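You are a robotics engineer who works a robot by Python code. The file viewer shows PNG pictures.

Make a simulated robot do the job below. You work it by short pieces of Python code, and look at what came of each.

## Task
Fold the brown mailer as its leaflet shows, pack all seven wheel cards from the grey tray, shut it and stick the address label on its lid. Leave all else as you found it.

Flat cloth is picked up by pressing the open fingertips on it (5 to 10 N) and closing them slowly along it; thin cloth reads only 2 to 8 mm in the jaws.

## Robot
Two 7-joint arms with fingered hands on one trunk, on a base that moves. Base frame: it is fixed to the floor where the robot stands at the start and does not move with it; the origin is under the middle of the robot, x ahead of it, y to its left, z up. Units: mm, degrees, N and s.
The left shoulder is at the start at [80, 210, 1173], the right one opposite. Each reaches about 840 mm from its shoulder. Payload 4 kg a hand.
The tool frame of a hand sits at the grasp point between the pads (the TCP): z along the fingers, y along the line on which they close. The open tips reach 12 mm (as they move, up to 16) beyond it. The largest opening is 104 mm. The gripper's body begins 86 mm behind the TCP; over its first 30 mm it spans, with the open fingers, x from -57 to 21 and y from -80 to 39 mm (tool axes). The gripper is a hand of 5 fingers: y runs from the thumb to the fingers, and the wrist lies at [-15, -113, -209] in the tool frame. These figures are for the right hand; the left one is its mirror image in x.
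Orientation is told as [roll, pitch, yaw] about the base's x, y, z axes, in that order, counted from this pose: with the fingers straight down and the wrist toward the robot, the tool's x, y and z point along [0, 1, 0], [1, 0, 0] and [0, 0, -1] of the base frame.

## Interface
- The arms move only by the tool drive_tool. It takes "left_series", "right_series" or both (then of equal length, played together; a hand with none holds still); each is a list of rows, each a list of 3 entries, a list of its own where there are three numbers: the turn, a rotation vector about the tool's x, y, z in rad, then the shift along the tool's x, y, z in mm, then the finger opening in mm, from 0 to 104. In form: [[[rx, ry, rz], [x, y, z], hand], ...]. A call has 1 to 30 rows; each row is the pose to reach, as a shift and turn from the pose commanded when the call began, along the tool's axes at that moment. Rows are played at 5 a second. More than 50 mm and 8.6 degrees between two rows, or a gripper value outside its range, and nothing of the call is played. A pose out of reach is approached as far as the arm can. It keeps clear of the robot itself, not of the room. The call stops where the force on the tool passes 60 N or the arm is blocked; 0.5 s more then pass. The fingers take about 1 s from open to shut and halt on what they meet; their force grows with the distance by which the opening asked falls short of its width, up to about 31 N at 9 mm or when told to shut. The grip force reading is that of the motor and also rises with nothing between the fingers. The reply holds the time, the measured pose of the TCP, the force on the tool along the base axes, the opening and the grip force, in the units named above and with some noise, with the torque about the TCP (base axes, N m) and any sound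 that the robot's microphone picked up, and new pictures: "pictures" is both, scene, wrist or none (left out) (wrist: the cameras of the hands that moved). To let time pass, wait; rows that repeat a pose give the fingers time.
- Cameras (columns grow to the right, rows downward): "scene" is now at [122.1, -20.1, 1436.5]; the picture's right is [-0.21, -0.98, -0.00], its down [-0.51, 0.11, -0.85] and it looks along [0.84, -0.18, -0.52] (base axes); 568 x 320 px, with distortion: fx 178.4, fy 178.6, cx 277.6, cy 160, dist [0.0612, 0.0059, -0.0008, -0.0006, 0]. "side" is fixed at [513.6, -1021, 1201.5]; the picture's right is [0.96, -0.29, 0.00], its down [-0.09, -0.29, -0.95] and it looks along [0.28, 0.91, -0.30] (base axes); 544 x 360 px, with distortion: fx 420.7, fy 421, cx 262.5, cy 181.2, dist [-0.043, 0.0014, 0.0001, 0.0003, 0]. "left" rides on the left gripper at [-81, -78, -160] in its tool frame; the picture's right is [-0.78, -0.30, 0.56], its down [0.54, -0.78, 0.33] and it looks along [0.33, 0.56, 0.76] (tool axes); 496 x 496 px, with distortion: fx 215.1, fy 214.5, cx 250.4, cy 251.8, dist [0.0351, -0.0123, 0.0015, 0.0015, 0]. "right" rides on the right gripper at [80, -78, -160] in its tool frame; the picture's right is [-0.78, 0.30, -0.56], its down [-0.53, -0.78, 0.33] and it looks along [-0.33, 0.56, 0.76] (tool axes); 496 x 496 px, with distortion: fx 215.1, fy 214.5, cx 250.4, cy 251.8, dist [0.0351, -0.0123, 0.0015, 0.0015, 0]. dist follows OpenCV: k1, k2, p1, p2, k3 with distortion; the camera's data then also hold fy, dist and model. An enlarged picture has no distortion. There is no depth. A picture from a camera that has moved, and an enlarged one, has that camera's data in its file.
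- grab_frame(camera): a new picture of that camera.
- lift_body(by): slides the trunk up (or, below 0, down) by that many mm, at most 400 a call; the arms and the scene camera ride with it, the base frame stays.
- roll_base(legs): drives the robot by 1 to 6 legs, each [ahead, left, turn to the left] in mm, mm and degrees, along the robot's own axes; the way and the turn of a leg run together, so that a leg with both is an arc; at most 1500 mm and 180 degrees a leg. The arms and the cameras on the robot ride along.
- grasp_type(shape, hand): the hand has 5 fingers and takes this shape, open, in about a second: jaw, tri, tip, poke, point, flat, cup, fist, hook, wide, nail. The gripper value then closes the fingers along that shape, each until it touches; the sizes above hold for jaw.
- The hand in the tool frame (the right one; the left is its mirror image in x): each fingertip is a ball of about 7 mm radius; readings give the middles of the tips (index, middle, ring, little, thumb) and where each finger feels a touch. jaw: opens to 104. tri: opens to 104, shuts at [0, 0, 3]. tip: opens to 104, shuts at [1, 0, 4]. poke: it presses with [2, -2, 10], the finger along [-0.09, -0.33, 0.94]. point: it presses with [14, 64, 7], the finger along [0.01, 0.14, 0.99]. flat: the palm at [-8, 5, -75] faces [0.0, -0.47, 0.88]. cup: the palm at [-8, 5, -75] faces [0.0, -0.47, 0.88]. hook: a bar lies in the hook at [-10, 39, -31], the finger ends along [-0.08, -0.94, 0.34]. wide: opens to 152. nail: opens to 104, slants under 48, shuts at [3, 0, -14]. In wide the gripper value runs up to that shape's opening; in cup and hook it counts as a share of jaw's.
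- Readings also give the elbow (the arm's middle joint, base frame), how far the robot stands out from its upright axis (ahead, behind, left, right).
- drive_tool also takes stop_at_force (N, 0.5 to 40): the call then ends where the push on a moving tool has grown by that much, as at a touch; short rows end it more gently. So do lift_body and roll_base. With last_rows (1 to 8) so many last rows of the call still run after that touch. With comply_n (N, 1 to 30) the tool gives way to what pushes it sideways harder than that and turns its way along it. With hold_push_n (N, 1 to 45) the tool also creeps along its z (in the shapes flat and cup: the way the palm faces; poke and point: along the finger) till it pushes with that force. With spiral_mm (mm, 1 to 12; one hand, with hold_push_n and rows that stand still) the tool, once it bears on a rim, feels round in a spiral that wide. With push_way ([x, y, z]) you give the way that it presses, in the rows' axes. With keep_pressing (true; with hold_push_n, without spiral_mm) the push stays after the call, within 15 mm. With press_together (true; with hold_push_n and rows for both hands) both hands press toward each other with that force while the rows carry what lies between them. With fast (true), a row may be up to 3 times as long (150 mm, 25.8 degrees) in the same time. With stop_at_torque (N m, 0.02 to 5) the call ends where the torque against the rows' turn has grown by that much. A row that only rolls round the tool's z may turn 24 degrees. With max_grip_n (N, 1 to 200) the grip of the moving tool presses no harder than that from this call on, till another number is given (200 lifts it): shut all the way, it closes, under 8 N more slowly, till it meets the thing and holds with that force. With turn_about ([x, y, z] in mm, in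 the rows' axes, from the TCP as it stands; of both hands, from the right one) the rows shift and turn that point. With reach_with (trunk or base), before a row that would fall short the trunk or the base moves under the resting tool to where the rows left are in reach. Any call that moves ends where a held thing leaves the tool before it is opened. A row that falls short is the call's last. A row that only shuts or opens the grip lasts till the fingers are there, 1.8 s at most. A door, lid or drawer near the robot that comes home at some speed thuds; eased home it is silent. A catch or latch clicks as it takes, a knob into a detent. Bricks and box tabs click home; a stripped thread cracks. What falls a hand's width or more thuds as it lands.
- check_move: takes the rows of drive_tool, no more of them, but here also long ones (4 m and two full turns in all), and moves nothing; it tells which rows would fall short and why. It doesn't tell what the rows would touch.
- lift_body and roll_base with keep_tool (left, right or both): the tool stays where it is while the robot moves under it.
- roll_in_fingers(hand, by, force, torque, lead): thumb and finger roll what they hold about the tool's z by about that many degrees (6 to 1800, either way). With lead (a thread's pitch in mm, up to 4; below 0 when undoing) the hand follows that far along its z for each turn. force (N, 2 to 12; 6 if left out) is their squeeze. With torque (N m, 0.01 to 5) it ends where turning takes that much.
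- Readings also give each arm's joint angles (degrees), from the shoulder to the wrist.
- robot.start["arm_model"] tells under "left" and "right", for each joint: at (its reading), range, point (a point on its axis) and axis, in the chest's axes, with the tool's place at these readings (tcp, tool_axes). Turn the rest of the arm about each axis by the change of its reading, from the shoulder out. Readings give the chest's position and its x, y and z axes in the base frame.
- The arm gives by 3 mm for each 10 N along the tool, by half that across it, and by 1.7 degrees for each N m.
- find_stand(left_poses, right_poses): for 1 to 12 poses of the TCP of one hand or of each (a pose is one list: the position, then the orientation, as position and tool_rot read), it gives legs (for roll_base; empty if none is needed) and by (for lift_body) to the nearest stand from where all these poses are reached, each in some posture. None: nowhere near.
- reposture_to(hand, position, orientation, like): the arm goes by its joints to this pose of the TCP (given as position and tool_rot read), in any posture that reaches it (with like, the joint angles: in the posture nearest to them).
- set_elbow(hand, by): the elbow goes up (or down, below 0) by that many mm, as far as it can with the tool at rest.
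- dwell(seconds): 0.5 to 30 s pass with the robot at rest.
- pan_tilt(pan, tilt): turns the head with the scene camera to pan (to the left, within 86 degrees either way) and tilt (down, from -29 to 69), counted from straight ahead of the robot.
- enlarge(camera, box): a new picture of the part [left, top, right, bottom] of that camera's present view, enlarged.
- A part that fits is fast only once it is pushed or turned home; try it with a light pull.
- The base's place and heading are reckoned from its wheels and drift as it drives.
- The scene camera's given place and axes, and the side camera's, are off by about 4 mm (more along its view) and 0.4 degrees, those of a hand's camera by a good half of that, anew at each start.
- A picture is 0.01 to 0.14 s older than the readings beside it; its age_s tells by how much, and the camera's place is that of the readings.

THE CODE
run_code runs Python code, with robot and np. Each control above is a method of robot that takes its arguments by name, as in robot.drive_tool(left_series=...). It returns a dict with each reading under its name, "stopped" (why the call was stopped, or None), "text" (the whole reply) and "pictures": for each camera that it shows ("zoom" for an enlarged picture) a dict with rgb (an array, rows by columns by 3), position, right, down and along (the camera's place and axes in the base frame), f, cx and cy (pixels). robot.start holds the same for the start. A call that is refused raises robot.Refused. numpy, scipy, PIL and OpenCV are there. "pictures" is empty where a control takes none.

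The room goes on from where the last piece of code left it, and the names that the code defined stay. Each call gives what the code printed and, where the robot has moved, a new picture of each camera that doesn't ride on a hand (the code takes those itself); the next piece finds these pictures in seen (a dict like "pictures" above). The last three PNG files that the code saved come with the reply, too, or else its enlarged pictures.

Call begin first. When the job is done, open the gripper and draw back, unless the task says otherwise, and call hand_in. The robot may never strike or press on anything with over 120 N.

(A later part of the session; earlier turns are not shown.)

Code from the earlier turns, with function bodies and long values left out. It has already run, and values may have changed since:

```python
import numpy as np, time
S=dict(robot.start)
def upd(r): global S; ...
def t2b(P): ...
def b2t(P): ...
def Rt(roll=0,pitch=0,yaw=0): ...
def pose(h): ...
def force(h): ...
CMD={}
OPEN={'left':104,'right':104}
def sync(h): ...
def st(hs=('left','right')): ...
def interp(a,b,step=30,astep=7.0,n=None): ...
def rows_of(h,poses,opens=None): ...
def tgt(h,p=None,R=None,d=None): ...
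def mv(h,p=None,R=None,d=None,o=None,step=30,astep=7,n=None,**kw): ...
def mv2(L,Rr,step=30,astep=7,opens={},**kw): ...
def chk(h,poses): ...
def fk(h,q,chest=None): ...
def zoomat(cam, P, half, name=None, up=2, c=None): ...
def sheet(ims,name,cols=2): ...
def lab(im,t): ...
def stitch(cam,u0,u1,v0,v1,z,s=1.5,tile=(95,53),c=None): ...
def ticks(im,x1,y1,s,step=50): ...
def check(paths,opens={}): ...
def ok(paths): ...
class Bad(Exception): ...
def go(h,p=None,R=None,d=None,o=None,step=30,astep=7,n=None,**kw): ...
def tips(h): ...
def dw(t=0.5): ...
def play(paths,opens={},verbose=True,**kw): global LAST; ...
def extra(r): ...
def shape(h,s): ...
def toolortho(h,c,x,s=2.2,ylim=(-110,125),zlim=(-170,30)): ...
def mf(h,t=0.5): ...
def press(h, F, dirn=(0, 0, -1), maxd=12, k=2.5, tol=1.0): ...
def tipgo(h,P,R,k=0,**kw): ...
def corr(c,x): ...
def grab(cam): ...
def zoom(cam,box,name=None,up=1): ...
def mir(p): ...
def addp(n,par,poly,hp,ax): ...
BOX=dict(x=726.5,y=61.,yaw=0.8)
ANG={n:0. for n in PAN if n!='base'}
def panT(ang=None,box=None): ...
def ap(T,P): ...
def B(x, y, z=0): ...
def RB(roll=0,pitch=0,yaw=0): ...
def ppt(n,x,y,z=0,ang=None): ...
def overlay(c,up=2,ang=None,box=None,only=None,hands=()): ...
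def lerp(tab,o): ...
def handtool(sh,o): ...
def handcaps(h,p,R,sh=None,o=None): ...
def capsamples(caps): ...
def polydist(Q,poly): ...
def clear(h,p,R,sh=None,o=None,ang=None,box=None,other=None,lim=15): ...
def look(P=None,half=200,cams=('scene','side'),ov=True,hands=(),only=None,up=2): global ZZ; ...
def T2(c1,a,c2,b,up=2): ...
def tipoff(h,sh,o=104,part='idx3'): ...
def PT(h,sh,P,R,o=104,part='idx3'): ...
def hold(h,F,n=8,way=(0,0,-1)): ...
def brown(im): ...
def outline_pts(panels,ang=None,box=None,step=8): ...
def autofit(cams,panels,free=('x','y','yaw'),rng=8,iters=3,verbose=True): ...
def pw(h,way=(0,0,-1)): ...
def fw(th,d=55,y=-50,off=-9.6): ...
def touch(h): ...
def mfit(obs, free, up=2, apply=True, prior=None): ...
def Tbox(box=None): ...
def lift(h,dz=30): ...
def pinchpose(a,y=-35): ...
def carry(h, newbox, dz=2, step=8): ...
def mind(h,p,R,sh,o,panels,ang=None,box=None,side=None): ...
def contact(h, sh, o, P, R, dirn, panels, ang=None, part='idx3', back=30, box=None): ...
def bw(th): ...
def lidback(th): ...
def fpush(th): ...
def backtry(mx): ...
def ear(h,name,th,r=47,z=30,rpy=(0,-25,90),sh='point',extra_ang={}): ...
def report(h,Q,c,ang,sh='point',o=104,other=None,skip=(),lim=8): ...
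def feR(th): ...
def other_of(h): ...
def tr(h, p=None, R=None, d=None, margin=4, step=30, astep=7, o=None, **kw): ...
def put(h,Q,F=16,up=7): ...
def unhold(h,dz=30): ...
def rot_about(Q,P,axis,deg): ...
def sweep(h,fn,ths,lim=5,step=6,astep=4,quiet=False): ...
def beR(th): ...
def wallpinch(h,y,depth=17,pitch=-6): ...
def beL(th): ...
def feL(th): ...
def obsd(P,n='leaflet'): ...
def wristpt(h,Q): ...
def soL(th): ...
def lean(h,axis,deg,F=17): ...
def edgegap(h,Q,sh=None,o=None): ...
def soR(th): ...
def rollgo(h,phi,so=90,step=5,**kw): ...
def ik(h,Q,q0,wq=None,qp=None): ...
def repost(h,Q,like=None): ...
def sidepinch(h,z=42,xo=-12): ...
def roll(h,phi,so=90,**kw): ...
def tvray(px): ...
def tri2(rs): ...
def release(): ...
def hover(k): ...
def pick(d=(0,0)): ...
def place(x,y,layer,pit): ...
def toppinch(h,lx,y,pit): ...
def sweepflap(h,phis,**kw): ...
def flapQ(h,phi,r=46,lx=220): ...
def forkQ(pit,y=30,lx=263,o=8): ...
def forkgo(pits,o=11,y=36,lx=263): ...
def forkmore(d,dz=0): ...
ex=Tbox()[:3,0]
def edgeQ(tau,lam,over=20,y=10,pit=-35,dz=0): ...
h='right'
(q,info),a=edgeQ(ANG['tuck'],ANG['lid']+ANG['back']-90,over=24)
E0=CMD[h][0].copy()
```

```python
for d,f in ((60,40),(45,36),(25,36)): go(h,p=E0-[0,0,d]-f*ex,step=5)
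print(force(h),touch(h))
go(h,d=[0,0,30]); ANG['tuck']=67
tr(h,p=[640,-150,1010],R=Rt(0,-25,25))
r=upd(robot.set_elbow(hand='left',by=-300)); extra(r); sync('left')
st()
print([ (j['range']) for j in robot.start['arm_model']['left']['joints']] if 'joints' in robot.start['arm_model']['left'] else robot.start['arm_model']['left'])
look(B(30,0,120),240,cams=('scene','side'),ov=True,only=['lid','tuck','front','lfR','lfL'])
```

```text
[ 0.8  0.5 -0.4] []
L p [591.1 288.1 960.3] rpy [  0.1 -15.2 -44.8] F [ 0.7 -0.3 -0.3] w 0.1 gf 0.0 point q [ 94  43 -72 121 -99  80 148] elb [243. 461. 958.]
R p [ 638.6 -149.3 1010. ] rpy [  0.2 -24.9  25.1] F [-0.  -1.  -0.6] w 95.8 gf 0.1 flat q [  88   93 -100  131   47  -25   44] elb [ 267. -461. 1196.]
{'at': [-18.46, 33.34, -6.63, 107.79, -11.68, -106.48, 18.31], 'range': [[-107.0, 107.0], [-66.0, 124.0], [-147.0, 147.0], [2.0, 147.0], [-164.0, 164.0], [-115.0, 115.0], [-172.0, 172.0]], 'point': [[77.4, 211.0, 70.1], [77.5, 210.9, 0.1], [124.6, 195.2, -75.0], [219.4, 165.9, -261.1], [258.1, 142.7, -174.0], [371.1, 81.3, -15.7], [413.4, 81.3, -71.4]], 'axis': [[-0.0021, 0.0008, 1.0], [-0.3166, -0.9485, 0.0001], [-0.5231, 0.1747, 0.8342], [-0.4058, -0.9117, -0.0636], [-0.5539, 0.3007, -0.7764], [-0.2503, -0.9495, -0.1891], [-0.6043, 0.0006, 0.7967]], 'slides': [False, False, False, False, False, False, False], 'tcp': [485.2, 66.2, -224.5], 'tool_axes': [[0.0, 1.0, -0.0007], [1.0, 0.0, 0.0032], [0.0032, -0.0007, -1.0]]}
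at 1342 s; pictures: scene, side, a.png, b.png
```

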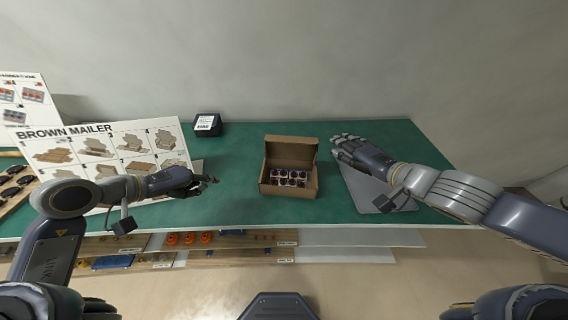

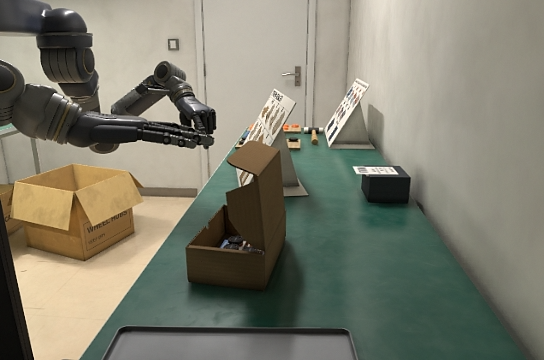

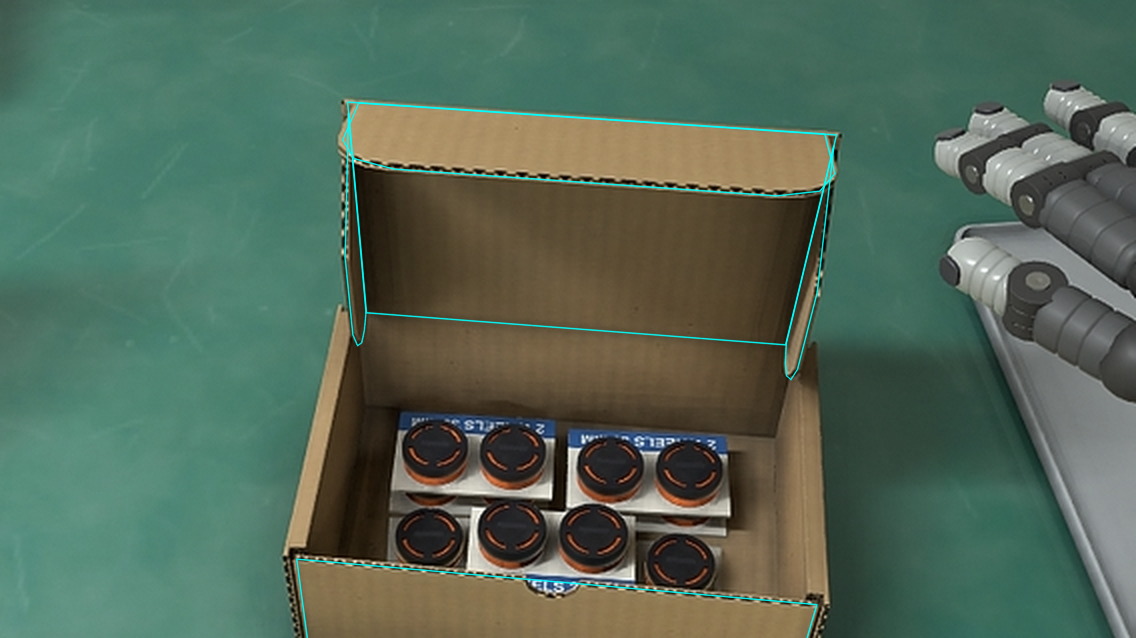

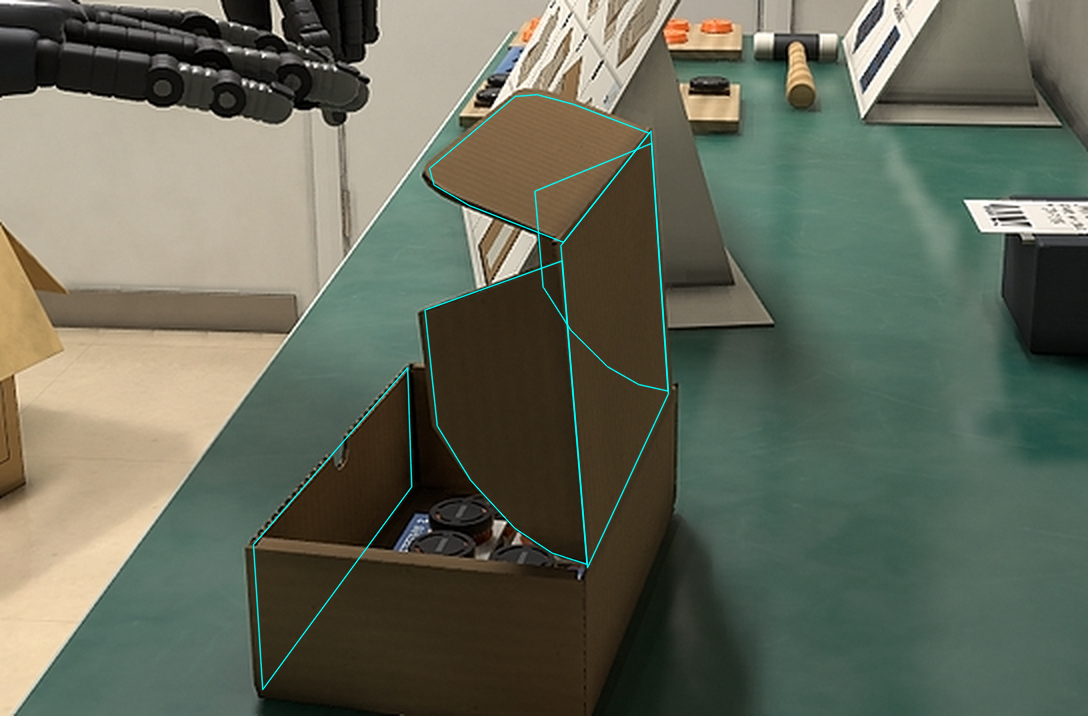

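```python
r=upd(robot.set_elbow(hand='right',by=-200)); extra(r); sync('right')
tr('left',d=[0,-20,40])
r=upd(robot.set_elbow(hand='left',by=270)); extra(r); sync('left')
st()
print([k for k in S if 'joint' in k])
```

```text
L p [ 591.4  268.1 1000.5] rpy [  0.4 -15.3 -44.9] F [ 0.3 -0.8 -0.1] w 0.1 gf 0.0 point q [ 94 104 -99 124 -54  27 143] elb [ 237.  550. 1251.]
R p [ 638.3 -149.1 1010. ] rpy [  0.1 -24.9  25.1] F [-0.4  0.2  0. ] w 95.8 gf 0.0 flat q [ 89  54 -81 131  57 -57   8] elb [ 259. -402. 1000.]
['left_joint angles', 'right_joint angles', "left joints allow a turn about the tool's z of", "right joints allow a turn about the tool's z of"]
at 1347 s; pictures: scene, side
```

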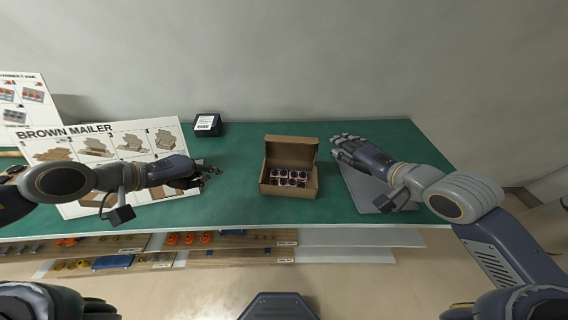

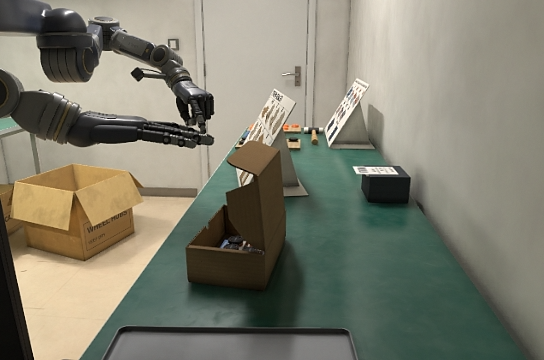

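```python
q0=np.array(S['left_joint angles']); q1=q0.copy(); q1[4]+=180; q1[5]*=-1; q1[6]-=180
mn=1e9
for t in np.linspace(0,1,11):
    p,R,pts,_=fk('left',q0+(q1-q0)*t); cl=clear('left',p,R,'point',0,lim=80); print(round(t,1),p,cl[:1])
    if cl: mn=min(mn,cl[0][0])
if mn>40:
    repost('left',CMD['left'],q1)
    r=upd(robot.set_elbow(hand='left',by=-250)); extra(r); sync('left')
st()
```

```text
0.0 [ 589.5  270.4 1002.9] []
0.1 [ 603.3  249.5 1030.9] []
0.2 [ 622.1  242.9 1057.3] []
0.3 [ 642.3  249.4 1076.4] []
0.4 [ 659.7  265.1 1084.3] []
0.5 [ 670.3  284.3 1079.8] []
0.6 [ 671.3  301.  1064.8] []
0.7 [ 661.8  309.9 1043.6] []
0.8 [ 643.   307.8 1022.3] []
0.9 [ 617.6  294.1 1007. ] []
1.0 [ 589.5  270.4 1002.8] []
None
L p [ 591.3  269.2 1000.3] rpy [  0.5 -15.4 -44.9] F [ 0.2 -0.6  0.2] w 0.1 gf 0.0 point q [ 95  99 -97 124 119 -31 -32] elb [ 235.  556. 1227.]
L p [ 591.3  268.5 1000.2] rpy [  0.3 -15.4 -44.9] F [ 0.5 -0.1 -0.2] w 0.1 gf 0.0 point q [ 88  50 -66 124  84 -79 -21] elb [271. 489. 982.]
R p [ 638.8 -148.8 1010.2] rpy [  0.1 -24.9  25.1] F [ 0.7  0.3 -1. ] w 95.8 gf 0.1 flat q [ 88  54 -81 131  57 -57   8] elb [ 263. -401. 1002.]
at 1354 s; pictures: scene, side
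```

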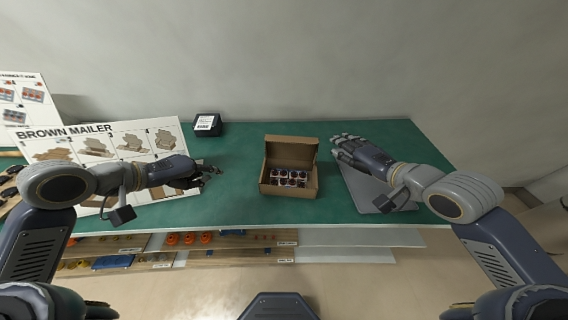

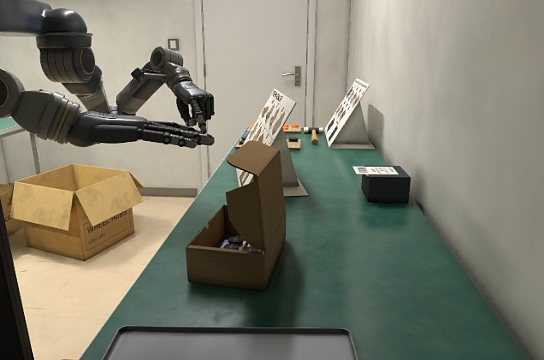

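```python
ANG.update(back=88.5,lid=6.3); BOX['x']=743.3; BOX['y']=10.5
YT=20
def lidang(lam,tau): return dict(ANG,lid=lam+90-ANG['back'],tuck=tau)
def closeQ(lam,tau=None,o=85,pit=None,a=22,r=38,tau0=67):
    an=lidang(lam,tau if tau is not None else tau0)
    F=ppt('lid',271-a,YT+6,-8.6,an)
    if tau is not None:
        T=ppt('tuck',271+r,YT,-9.2,an); d=F-T; dx,dz=d@ex,d[2]
        o=float(np.hypot(dx,dz)-14); pit=-np.degrees(np.arctan2(dz,dx))
    R=RB(0,pit,0)
    return PT('right','jaw',F,R,o,'idx3'),o,an,pit
RH=RB(0,-14,-80); HQ=PT('left','point',B(0,107,79),RH)
oc=handcaps('left',*HQ,'point',0)
print('holder',clear('left',*HQ,'point',0,ang=lidang(50,67),lim=25)[:8],obsd(wristpt('left',HQ)))
print(clear('left',*HQ,'point',0,ang=lidang(90,90),lim=10)[:8])
for args in ((5,None,85,5),(20,None,85,-3),(35,None,85,-12),(50,None,85,-20),(50,None,65,-20),(50,85),(50,105),(60,105),(65,105),(70,105),(70,None,60,-40),(80,None,75,-35),(90,None,80,-30)):
    q,o,an,pit=closeQ(*args)
    if args[0]>=70 and args[1] is None: an['tuck']=100 if args[0]<80 else 90
    print(args,round(o),round(pit),wristpt('right',q),'tip',(np.linalg.inv(Tbox())@np.r_[ppt('tuck',334,0,-1.5,an),1])[[0,2]],clear('right',*q,'jaw',o,ang=an,other=oc,lim=5)[:6])
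print(check({'left':[(HQ[0]+[0,0,60],HQ[1]),HQ]}))
print(check({'right':[closeQ(*a)[0] for a in ((5,None,85,5),(35,None,85,-12),(50,105),(70,105),(90,None,80,-30))]}))
```

```text
holder [(-0.6, 'spL', 'idx3'), (1.0, 'soL', 'idx3'), (2.1, 'siL', 'idx3'), (5.7, 'lfL', 'idx3'), (11.8, 'lfL', 'idx2'), (13.3, 'spL', 'idx2'), (14.3, 'soL', 'idx2'), (16.8, 'siL', 'idx2')] [62.6]
[(-0.6, 'spL', 'idx3'), (1.0, 'soL', 'idx3'), (2.1, 'siL', 'idx3'), (6.5, 'lfL', 'idx3'), (6.5, 'lid', 'idx3'), (20.6, 'leaflet', 'wrist')]
(5, None, 85, 5) 85 5 [ 670.9   23.1 1207.6] tip [ -0.4 222.4] [(-0.2, 'lid', 'idx2'), (0.0, 'lid', 'idx3'), (0.5, 'lid', 'mid3'), (0.8, 'tuck', 'idx2'), (2.1, 'lid', 'ring3'), (2.9, 'lid', 'lit3')]
(20, None, 85, -3) 85 -3 [ 612.1   29.3 1181.3] tip [-38.1 198.7] [(0.0, 'lid', 'idx3'), (0.4, 'lid', 'mid3'), (1.5, 'lid', 'idx2'), (2.3, 'lid', 'ring3'), (3.6, 'tuck', 'idx2')]
(35, None, 85, -12) 85 -12 [ 555.6   35.2 1140.2] tip [-68.3 166. ] [(0.0, 'lid', 'idx3'), (0.3, 'lid', 'mid3'), (2.5, 'lid', 'ring3'), (2.9, 'lid', 'idx2')]
(50, None, 85, -20) 85 -20 [ 510.5   39.9 1092.2] tip [-89.1 126.7] [(0.1, 'lid', 'idx3'), (0.2, 'lid', 'mid3'), (2.7, 'lid', 'ring3'), (4.5, 'lid', 'idx2')]
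(50, None, 65, -20) 65 -20 [ 519.3   39.  1095.6] tip [-89.1 126.7] [(-6.5, 'tuck', 'th3'), (-0.1, 'lid', 'mid3'), (0.1, 'lid', 'idx3'), (2.4, 'lid', 'ring3'), (3.5, 'tuck', 'th2')]
(50, 85) 43 -13 [ 549.9   35.8 1123.4] tip [-77.9 110.4] [(-0.0, 'lid', 'mid3'), (0.1, 'lid', 'idx3'), (0.5, 'tuck', 'th3'), (2.7, 'lid', 'ring3')]
(50, 105) 38 -26 [ 517.2   39.2 1077.5] tip [-60.3  97.5] [(0.1, 'lid', 'idx3'), (0.2, 'lid', 'mid3'), (0.3, 'tuck', 'th3'), (2.4, 'lid', 'ring3')]
(60, 105) 38 -36 [ 485.8   42.5 1022.5] tip [-63.5  74.3] [(0.0, 'lid', 'idx3'), (0.2, 'lid', 'mid3'), (0.3, 'tuck', 'th3'), (2.4, 'lid', 'ring3')]
(65, 105) 38 -41 [473.8  43.8 993.1] tip [-63.5  62.5] [(0.1, 'lid', 'idx3'), (0.2, 'lid', 'mid3'), (0.3, 'tuck', 'th3'), (2.4, 'lid', 'ring3')]
(70, 105) 38 -46 [464.3  44.8 962.8] tip [-62.6  50.8] [(0.0, 'lid', 'idx3'), (0.2, 'lid', 'mid3'), (0.3, 'tuck', 'th3'), (1.6, 'front', 'th3'), (2.4, 'lid', 'ring3')]
(70, None, 60, -40) 60 -40 [461.9  45.  982.2] tip [-68.   51.7] [(-0.2, 'lid', 'mid3'), (0.0, 'lid', 'idx3'), (2.3, 'lid', 'ring3')]
(80, None, 75, -35) 75 -35 [456.3  45.6 981. ] tip [-74.1  29.1] [(-0.2, 'lid', 'mid3'), (0.0, 'lid', 'idx3'), (2.9, 'lid', 'ring3')]
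(90, None, 80, -30) 80 -30 [459.3  45.3 981.9] tip [-65.2   4.5] [(-0.4, 'lid', 'mid3'), (0.1, 'lid', 'idx3'), (3.1, 'lid', 'ring3')]
every row is in reach
left fingertips at the last pose, as now bent (base frame): [[742.0, -184.0, 879.0], [790.0, -115.0, 918.0], [806.0, -118.0, 922.0], [818.0, -119.0, 927.0], [750.0, -149.0, 898.0]]
every row is in reach
right fingertips at the last pose, as now bent (base frame): [[694.0, -246.0, 927.0], [693.0, -272.0, 922.0], [674.0, -287.0, 929.0], [642.0, -293.0, 926.0], [668.0, -200.0, 926.0]]
at 1354 s; pictures: scene, side
```

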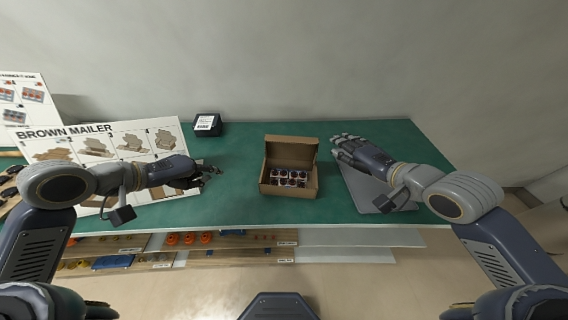

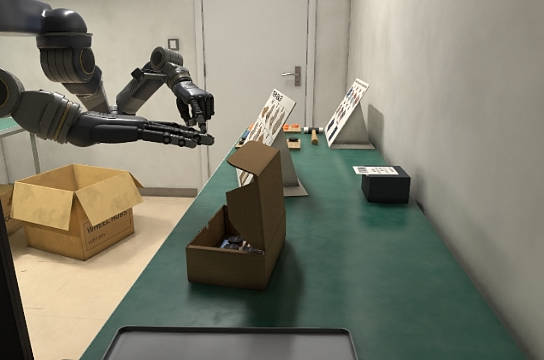

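```python
RH=RB(0,-4,-52); HQ=PT('left','point',B(-2,106,79.6),RH)
oc=handcaps('left',*HQ,'point',0)
print('holder',clear('left',*HQ,'point',0,ang=lidang(50,67),lim=15)[:8],obsd(wristpt('left',HQ)))
for args in ((5,None,85,5),(20,None,85,3),(35,None,85,0),(50,None,85,-3),(50,None,68,-3),(50,70),(50,85),(50,105),(60,105),(68,105),(68,None,60,-42),(80,None,75,-32),(90,None,80,-25)):
    q,o,an,pit=closeQ(*args)
    if args[0]>=68 and args[1] is None: an['tuck']=101 if args[0]<80 else 90
    print(args,round(o),round(pit),[x for x in clear('right',*q,'jaw',o,ang=an,other=oc,lim=25) if (x[1].startswith('other') or (x[2].startswith('th') and x[0]<12))][:4])
tr('left',p=HQ[0]+[0,25,70],R=HQ[1])
tr('left',p=HQ[0]+[0,0,12],step=12)
look(B(0,100,75),90,cams=('scene','left'),ov=True,only=['spL','lfL','soL','siL'],hands=())
```

```text
holder [(-0.0, 'spL', 'idx3'), (1.5, 'soL', 'idx3'), (2.2, 'siL', 'idx3'), (4.8, 'lfL', 'idx3'), (8.0, 'lfL', 'idx2'), (14.0, 'spL', 'idx2'), (14.5, 'lfL', 'idx1')] [166.7]
(5, None, 85, 5) 85 5 []
(20, None, 85, 3) 85 3 [(11.0, 'tuck', 'th2')]
(35, None, 85, 0) 85 0 [(9.8, 'tuck', 'th3')]
(50, None, 85, -3) 85 -3 []
(50, None, 68, -3) 68 -3 [(8.2, 'tuck', 'th3')]
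(50, 70) 46 -3 [(0.6, 'tuck', 'th3')]
(50, 85) 43 -13 [(0.5, 'tuck', 'th3')]
(50, 105) 38 -26 [(0.3, 'tuck', 'th3'), (46.3, 'other:cam', 'cam')]
(60, 105) 38 -36 [(0.3, 'tuck', 'th3')]
(68, 105) 38 -44 [(0.3, 'tuck', 'th3'), (6.5, 'front', 'th3')]
(68, None, 60, -42) 60 -42 [(8.3, 'front', 'th3')]
(80, None, 75, -32) 75 -32 []
(90, None, 80, -25) 80 -25 []
at 1357 s; pictures: scene, side, a.png, b.png
```

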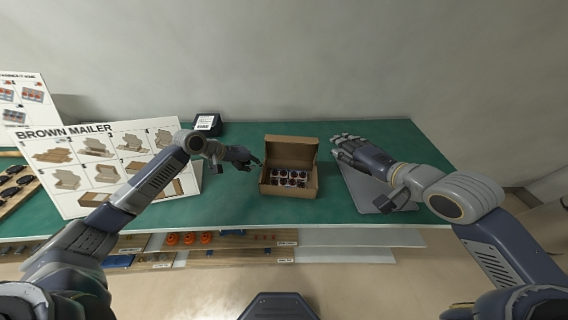

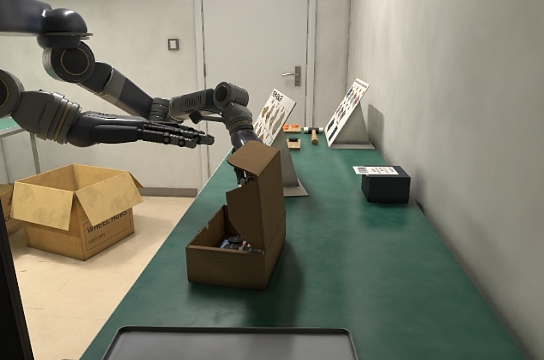

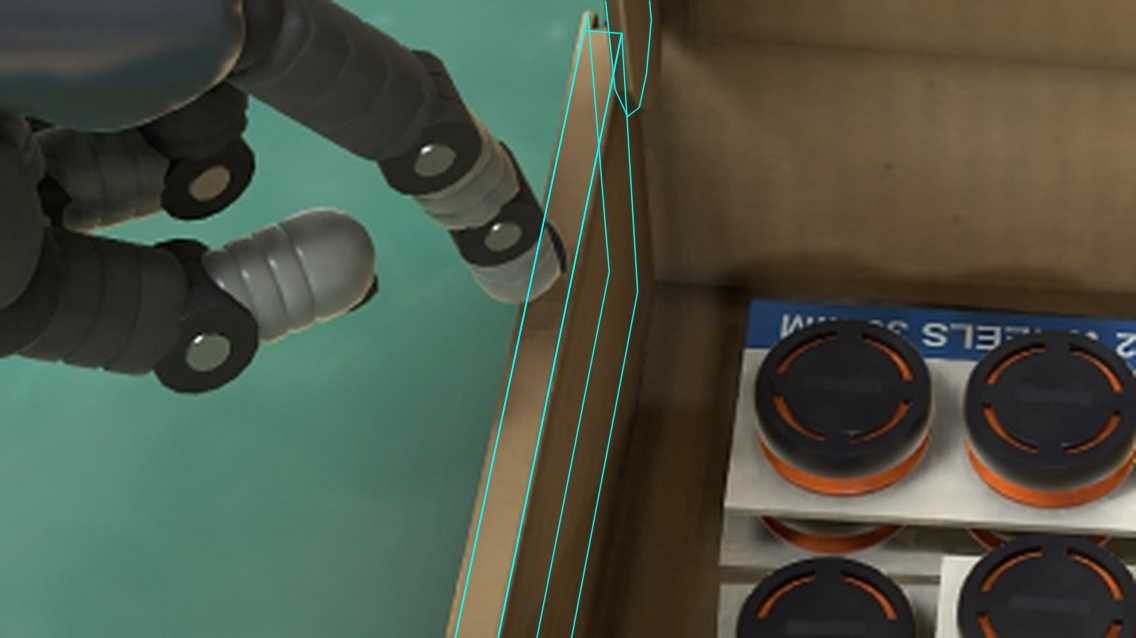

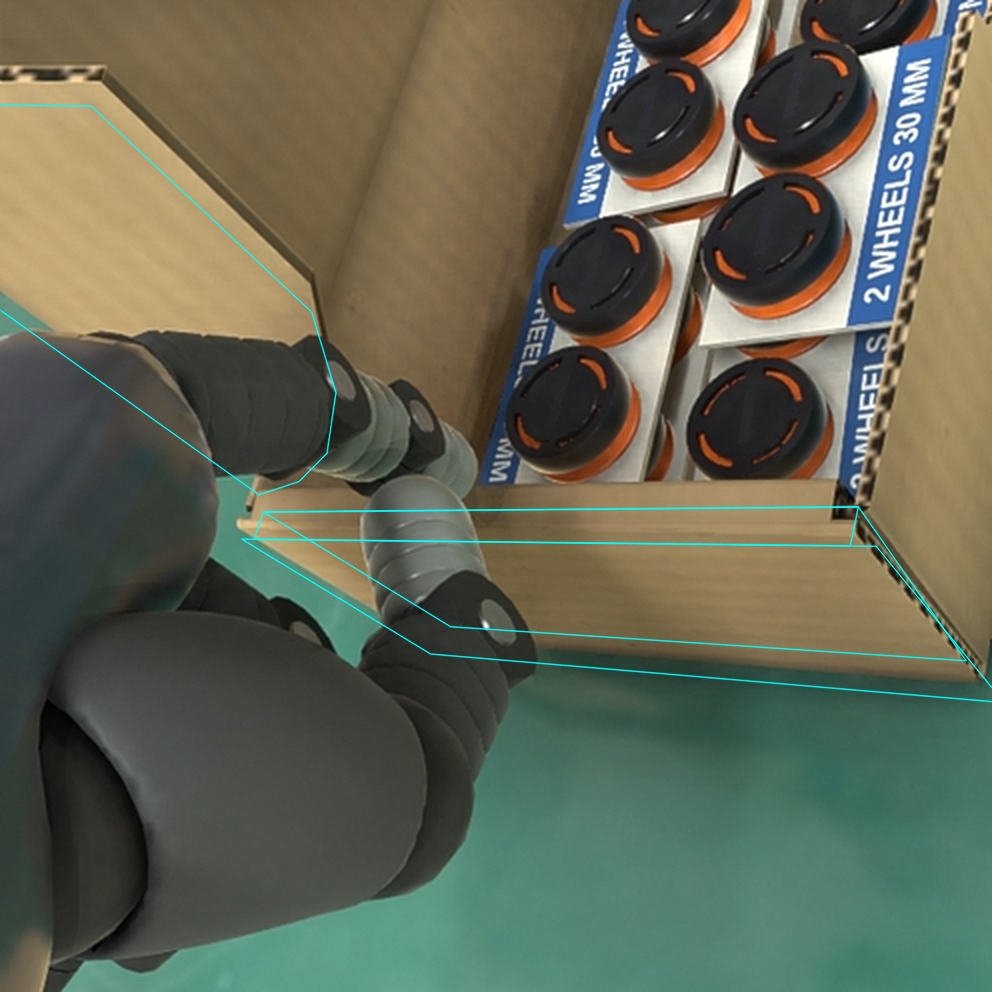

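```python
r=go('left',p=HQ[0]-[0,0,6],step=2,stop_at_force=3); print(np.linalg.inv(Tbox())@np.r_[tips('left')[0],1],force('left'),touch('left'))
hold('left',16,n=12); print(np.linalg.inv(Tbox())@np.r_[tips('left')[0],1])
h='right'
tr(h,p=[660,-140,1060],R=Rt(0,-5,15))
shape(h,'jaw')
q,o,an,pit=closeQ(5,None,90,5)
tr(h,p=q[0]+[0,0,95],R=q[1],o=100)
tr(h,p=q[0]+[0,0,30]+3*ex,step=15,o=100)
tr(h,p=q[0]+3*ex,step=10,margin=2,o=98); print(force(h),touch(h))
st()
look(B(20,0,130),220,cams=('scene','side'),ov=True,only=['lid','tuck','front','lfR'])
```

```text
stopped in row 9 (left hand) : the force on the tool changed by as much as was asked; the commanded p
[ -0.  108.   73.7   1. ] [0.4 0.5 2. ] ['idx']
  hold left [-3.3  2.9 16.1] [753.  116.7 874.9]
[ -1.5 106.6  73.2   1. ]
[-0.3 -0.6  0.2] []
L p [731.3 177.6 868.7] rpy [ -0.4  -6.1 -57.9] F [-1.   1.3 15.7] w 0.0 gf 0.1 point q [ 48  53 -74  85  74 -63 -34] elb [ 422.  449. 1004.]
R p [767.5  28.3 989.7] rpy [-0.2  4.9 -5.9] F [-0.3 -0.6  0.2] w 94.7 gf 0.0 jaw q [ 14  83 -77  80  51 -89  67] elb [ 562. -250. 1146.]
at 1371 s; pictures: scene, side, a.png, b.png
```

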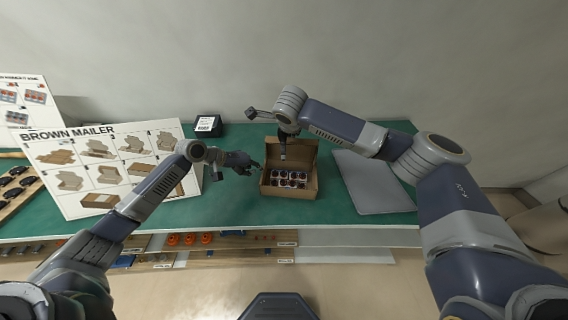

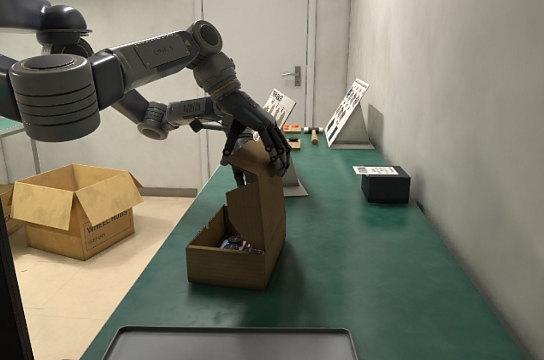

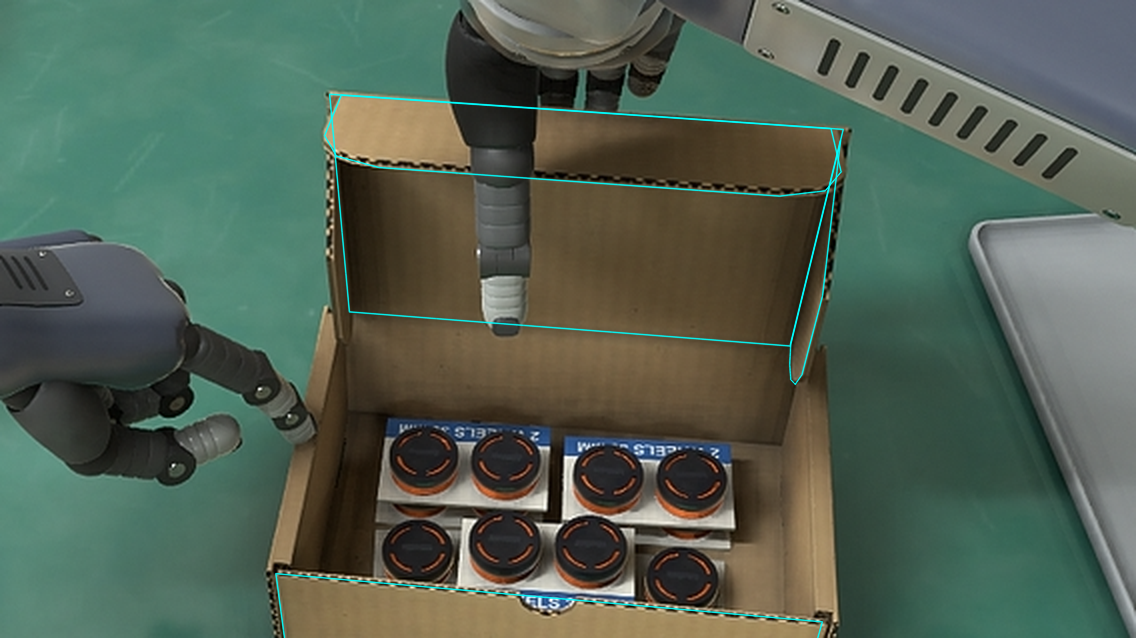

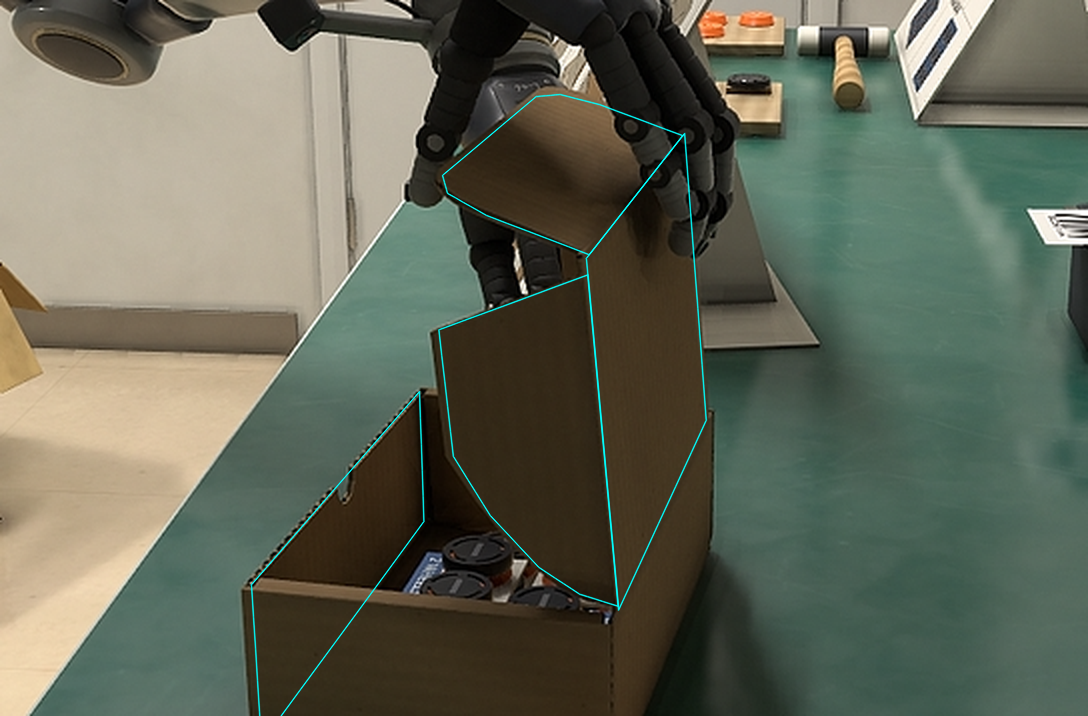

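```python
def closego(*args,lim=8,**kw):
    q,o,an,pit=closeQ(*args,**kw)
    path=interp(CMD['right'],q,4,3); n=len(path)
    if not ok({'right':path}): raise Bad('unreachable')
    r=play({'right':path},{'right':list(np.linspace(OPEN['right'],o,n+1)[1:])})
    if r['stopped']: raise Bad(r['stopped'])
    ANG.update(an)
    print(args,force('right'),touch('right'),'w %.0f/%.0f'%(S['right_gripper_width'],o),'| holder',force('left'))
    if np.linalg.norm(force('right'))>lim: raise Bad('force')
play({'right':[CMD['right']]},max_grip_n=30)
for args in ((8,None,90,5),(16,None,88,4),(24,None,86,3),(32,None,85,1),(40,None,85,-1),(50,None,85,-3)): closego(*args)
look(B(0,0,100),200,cams=('scene','side','left'),ov=True,only=['lid','tuck','front','lfR'])
```

```text
(8, None, 90, 5) [ 0.8 -0.4  0.8] ['idx', 'mid', 'thumb'] w 92/90 | holder [-2.1  0.2 16.1]
(16, None, 88, 4) [ 1.8  1.  -0.3] ['idx'] w 90/88 | holder [-0.7 -0.8 16.4]
(24, None, 86, 3) [ 1.  -0.2  1.2] ['idx', 'mid', 'ring'] w 84/86 | holder [-1.1  0.9 15.9]
(32, None, 85, 1) [ 1.6 -0.2 -0.5] ['idx', 'mid'] w 84/85 | holder [-0.8  1.5 15.4]
(40, None, 85, -1) [ 2.1 -0.9  0.6] ['idx', 'mid'] w 86/85 | holder [-1.7  1.2 16.4]
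(50, None, 85, -3) [2.3 0.1 1.3] ['idx', 'mid'] w 85/85 | holder [-1.6  0.1 16.7]
at 1380 s; pictures: scene, side, a.png, b.png, c.png
```

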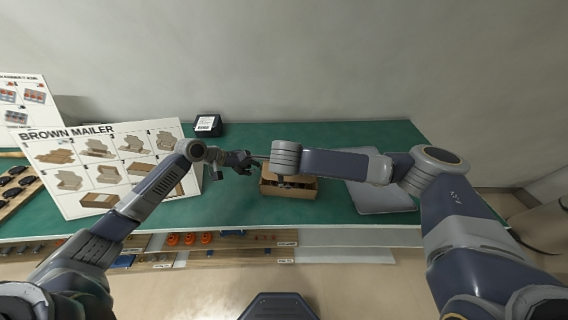

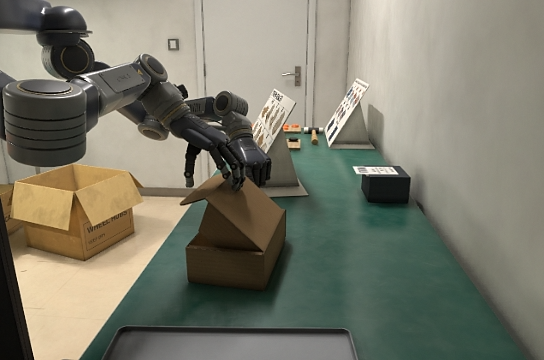

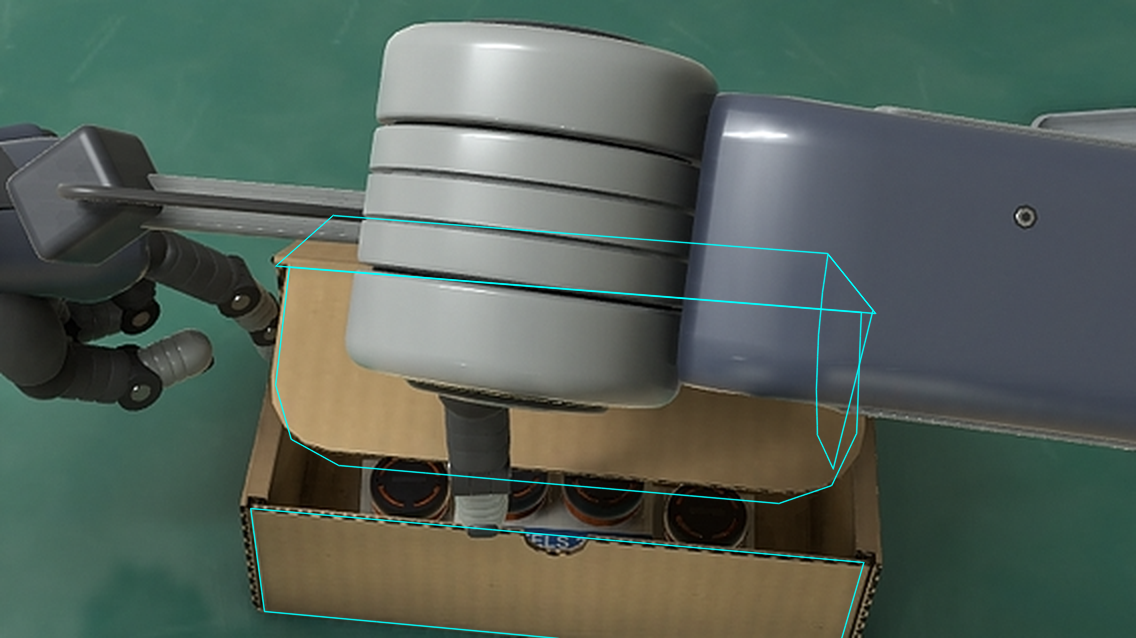

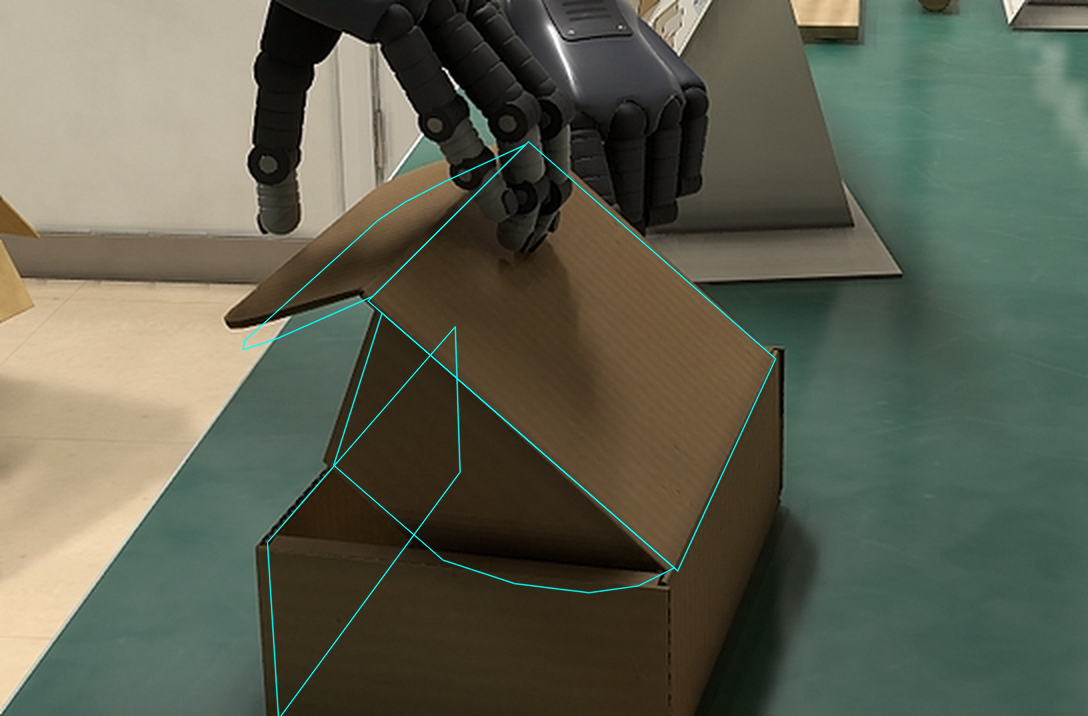

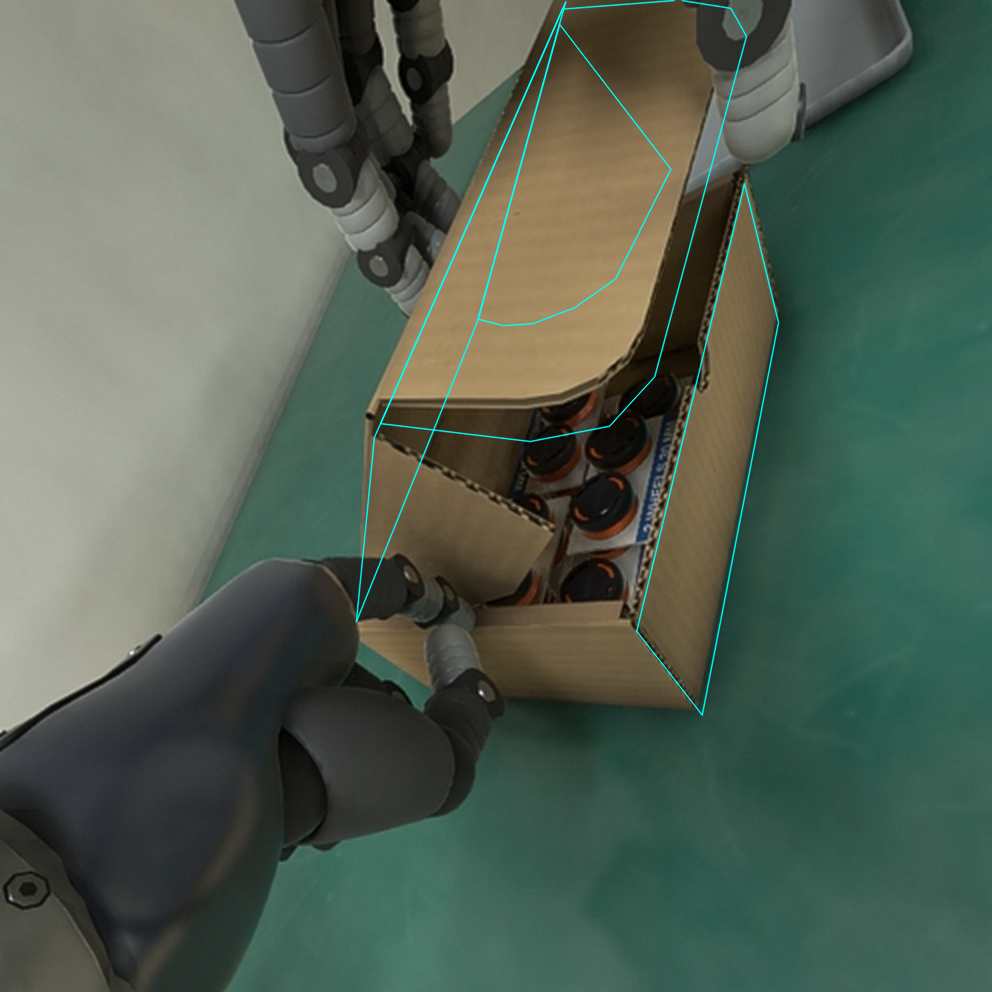

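```python
closego(50,None,85,6,tau0=61); closego(50,None,62,6,tau0=61)
closego(50,62,r=42); closego(50,75,r=41); closego(51,88,r=40); closego(53,98,r=39); closego(55,105)
look(B(-20,0,90),150,cams=('side','left','scene'),ov=True,only=['lid','tuck','front'])
```

```text
(50, None, 85, 6) [1.7 0.2 0.5] ['idx', 'mid'] w 85/85 | holder [-1.3  0.1 17.2]
(50, None, 62, 6) [1.7 0.2 0.8] ['idx'] w 72/62 | holder [-0.9 -0.4 15.5]
(50, 62) [ 1.3 -0.2  1.4] ['mid', 'thumb'] w 42/51 | holder [-1.2  1.6 16.1]
(50, 75) [-0.2  0.2  0.8] ['thumb'] w 48/48 | holder [-0.2  0.3 16.1]
(51, 88) [-2.3  0.5  1.7] ['thumb'] w 45/44 | holder [-0.3  0.6 15.7]
(53, 98) [-1.6 -0.1  1.5] ['thumb'] w 41/41 | holder [-1.7  0.8 17.2]
(55, 105) [-2.5  0.6  2.2] ['thumb'] w 39/38 | holder [-2.4  1.3 15.9]
at 1389 s; pictures: scene, side, a.png, b.png, c.png
```

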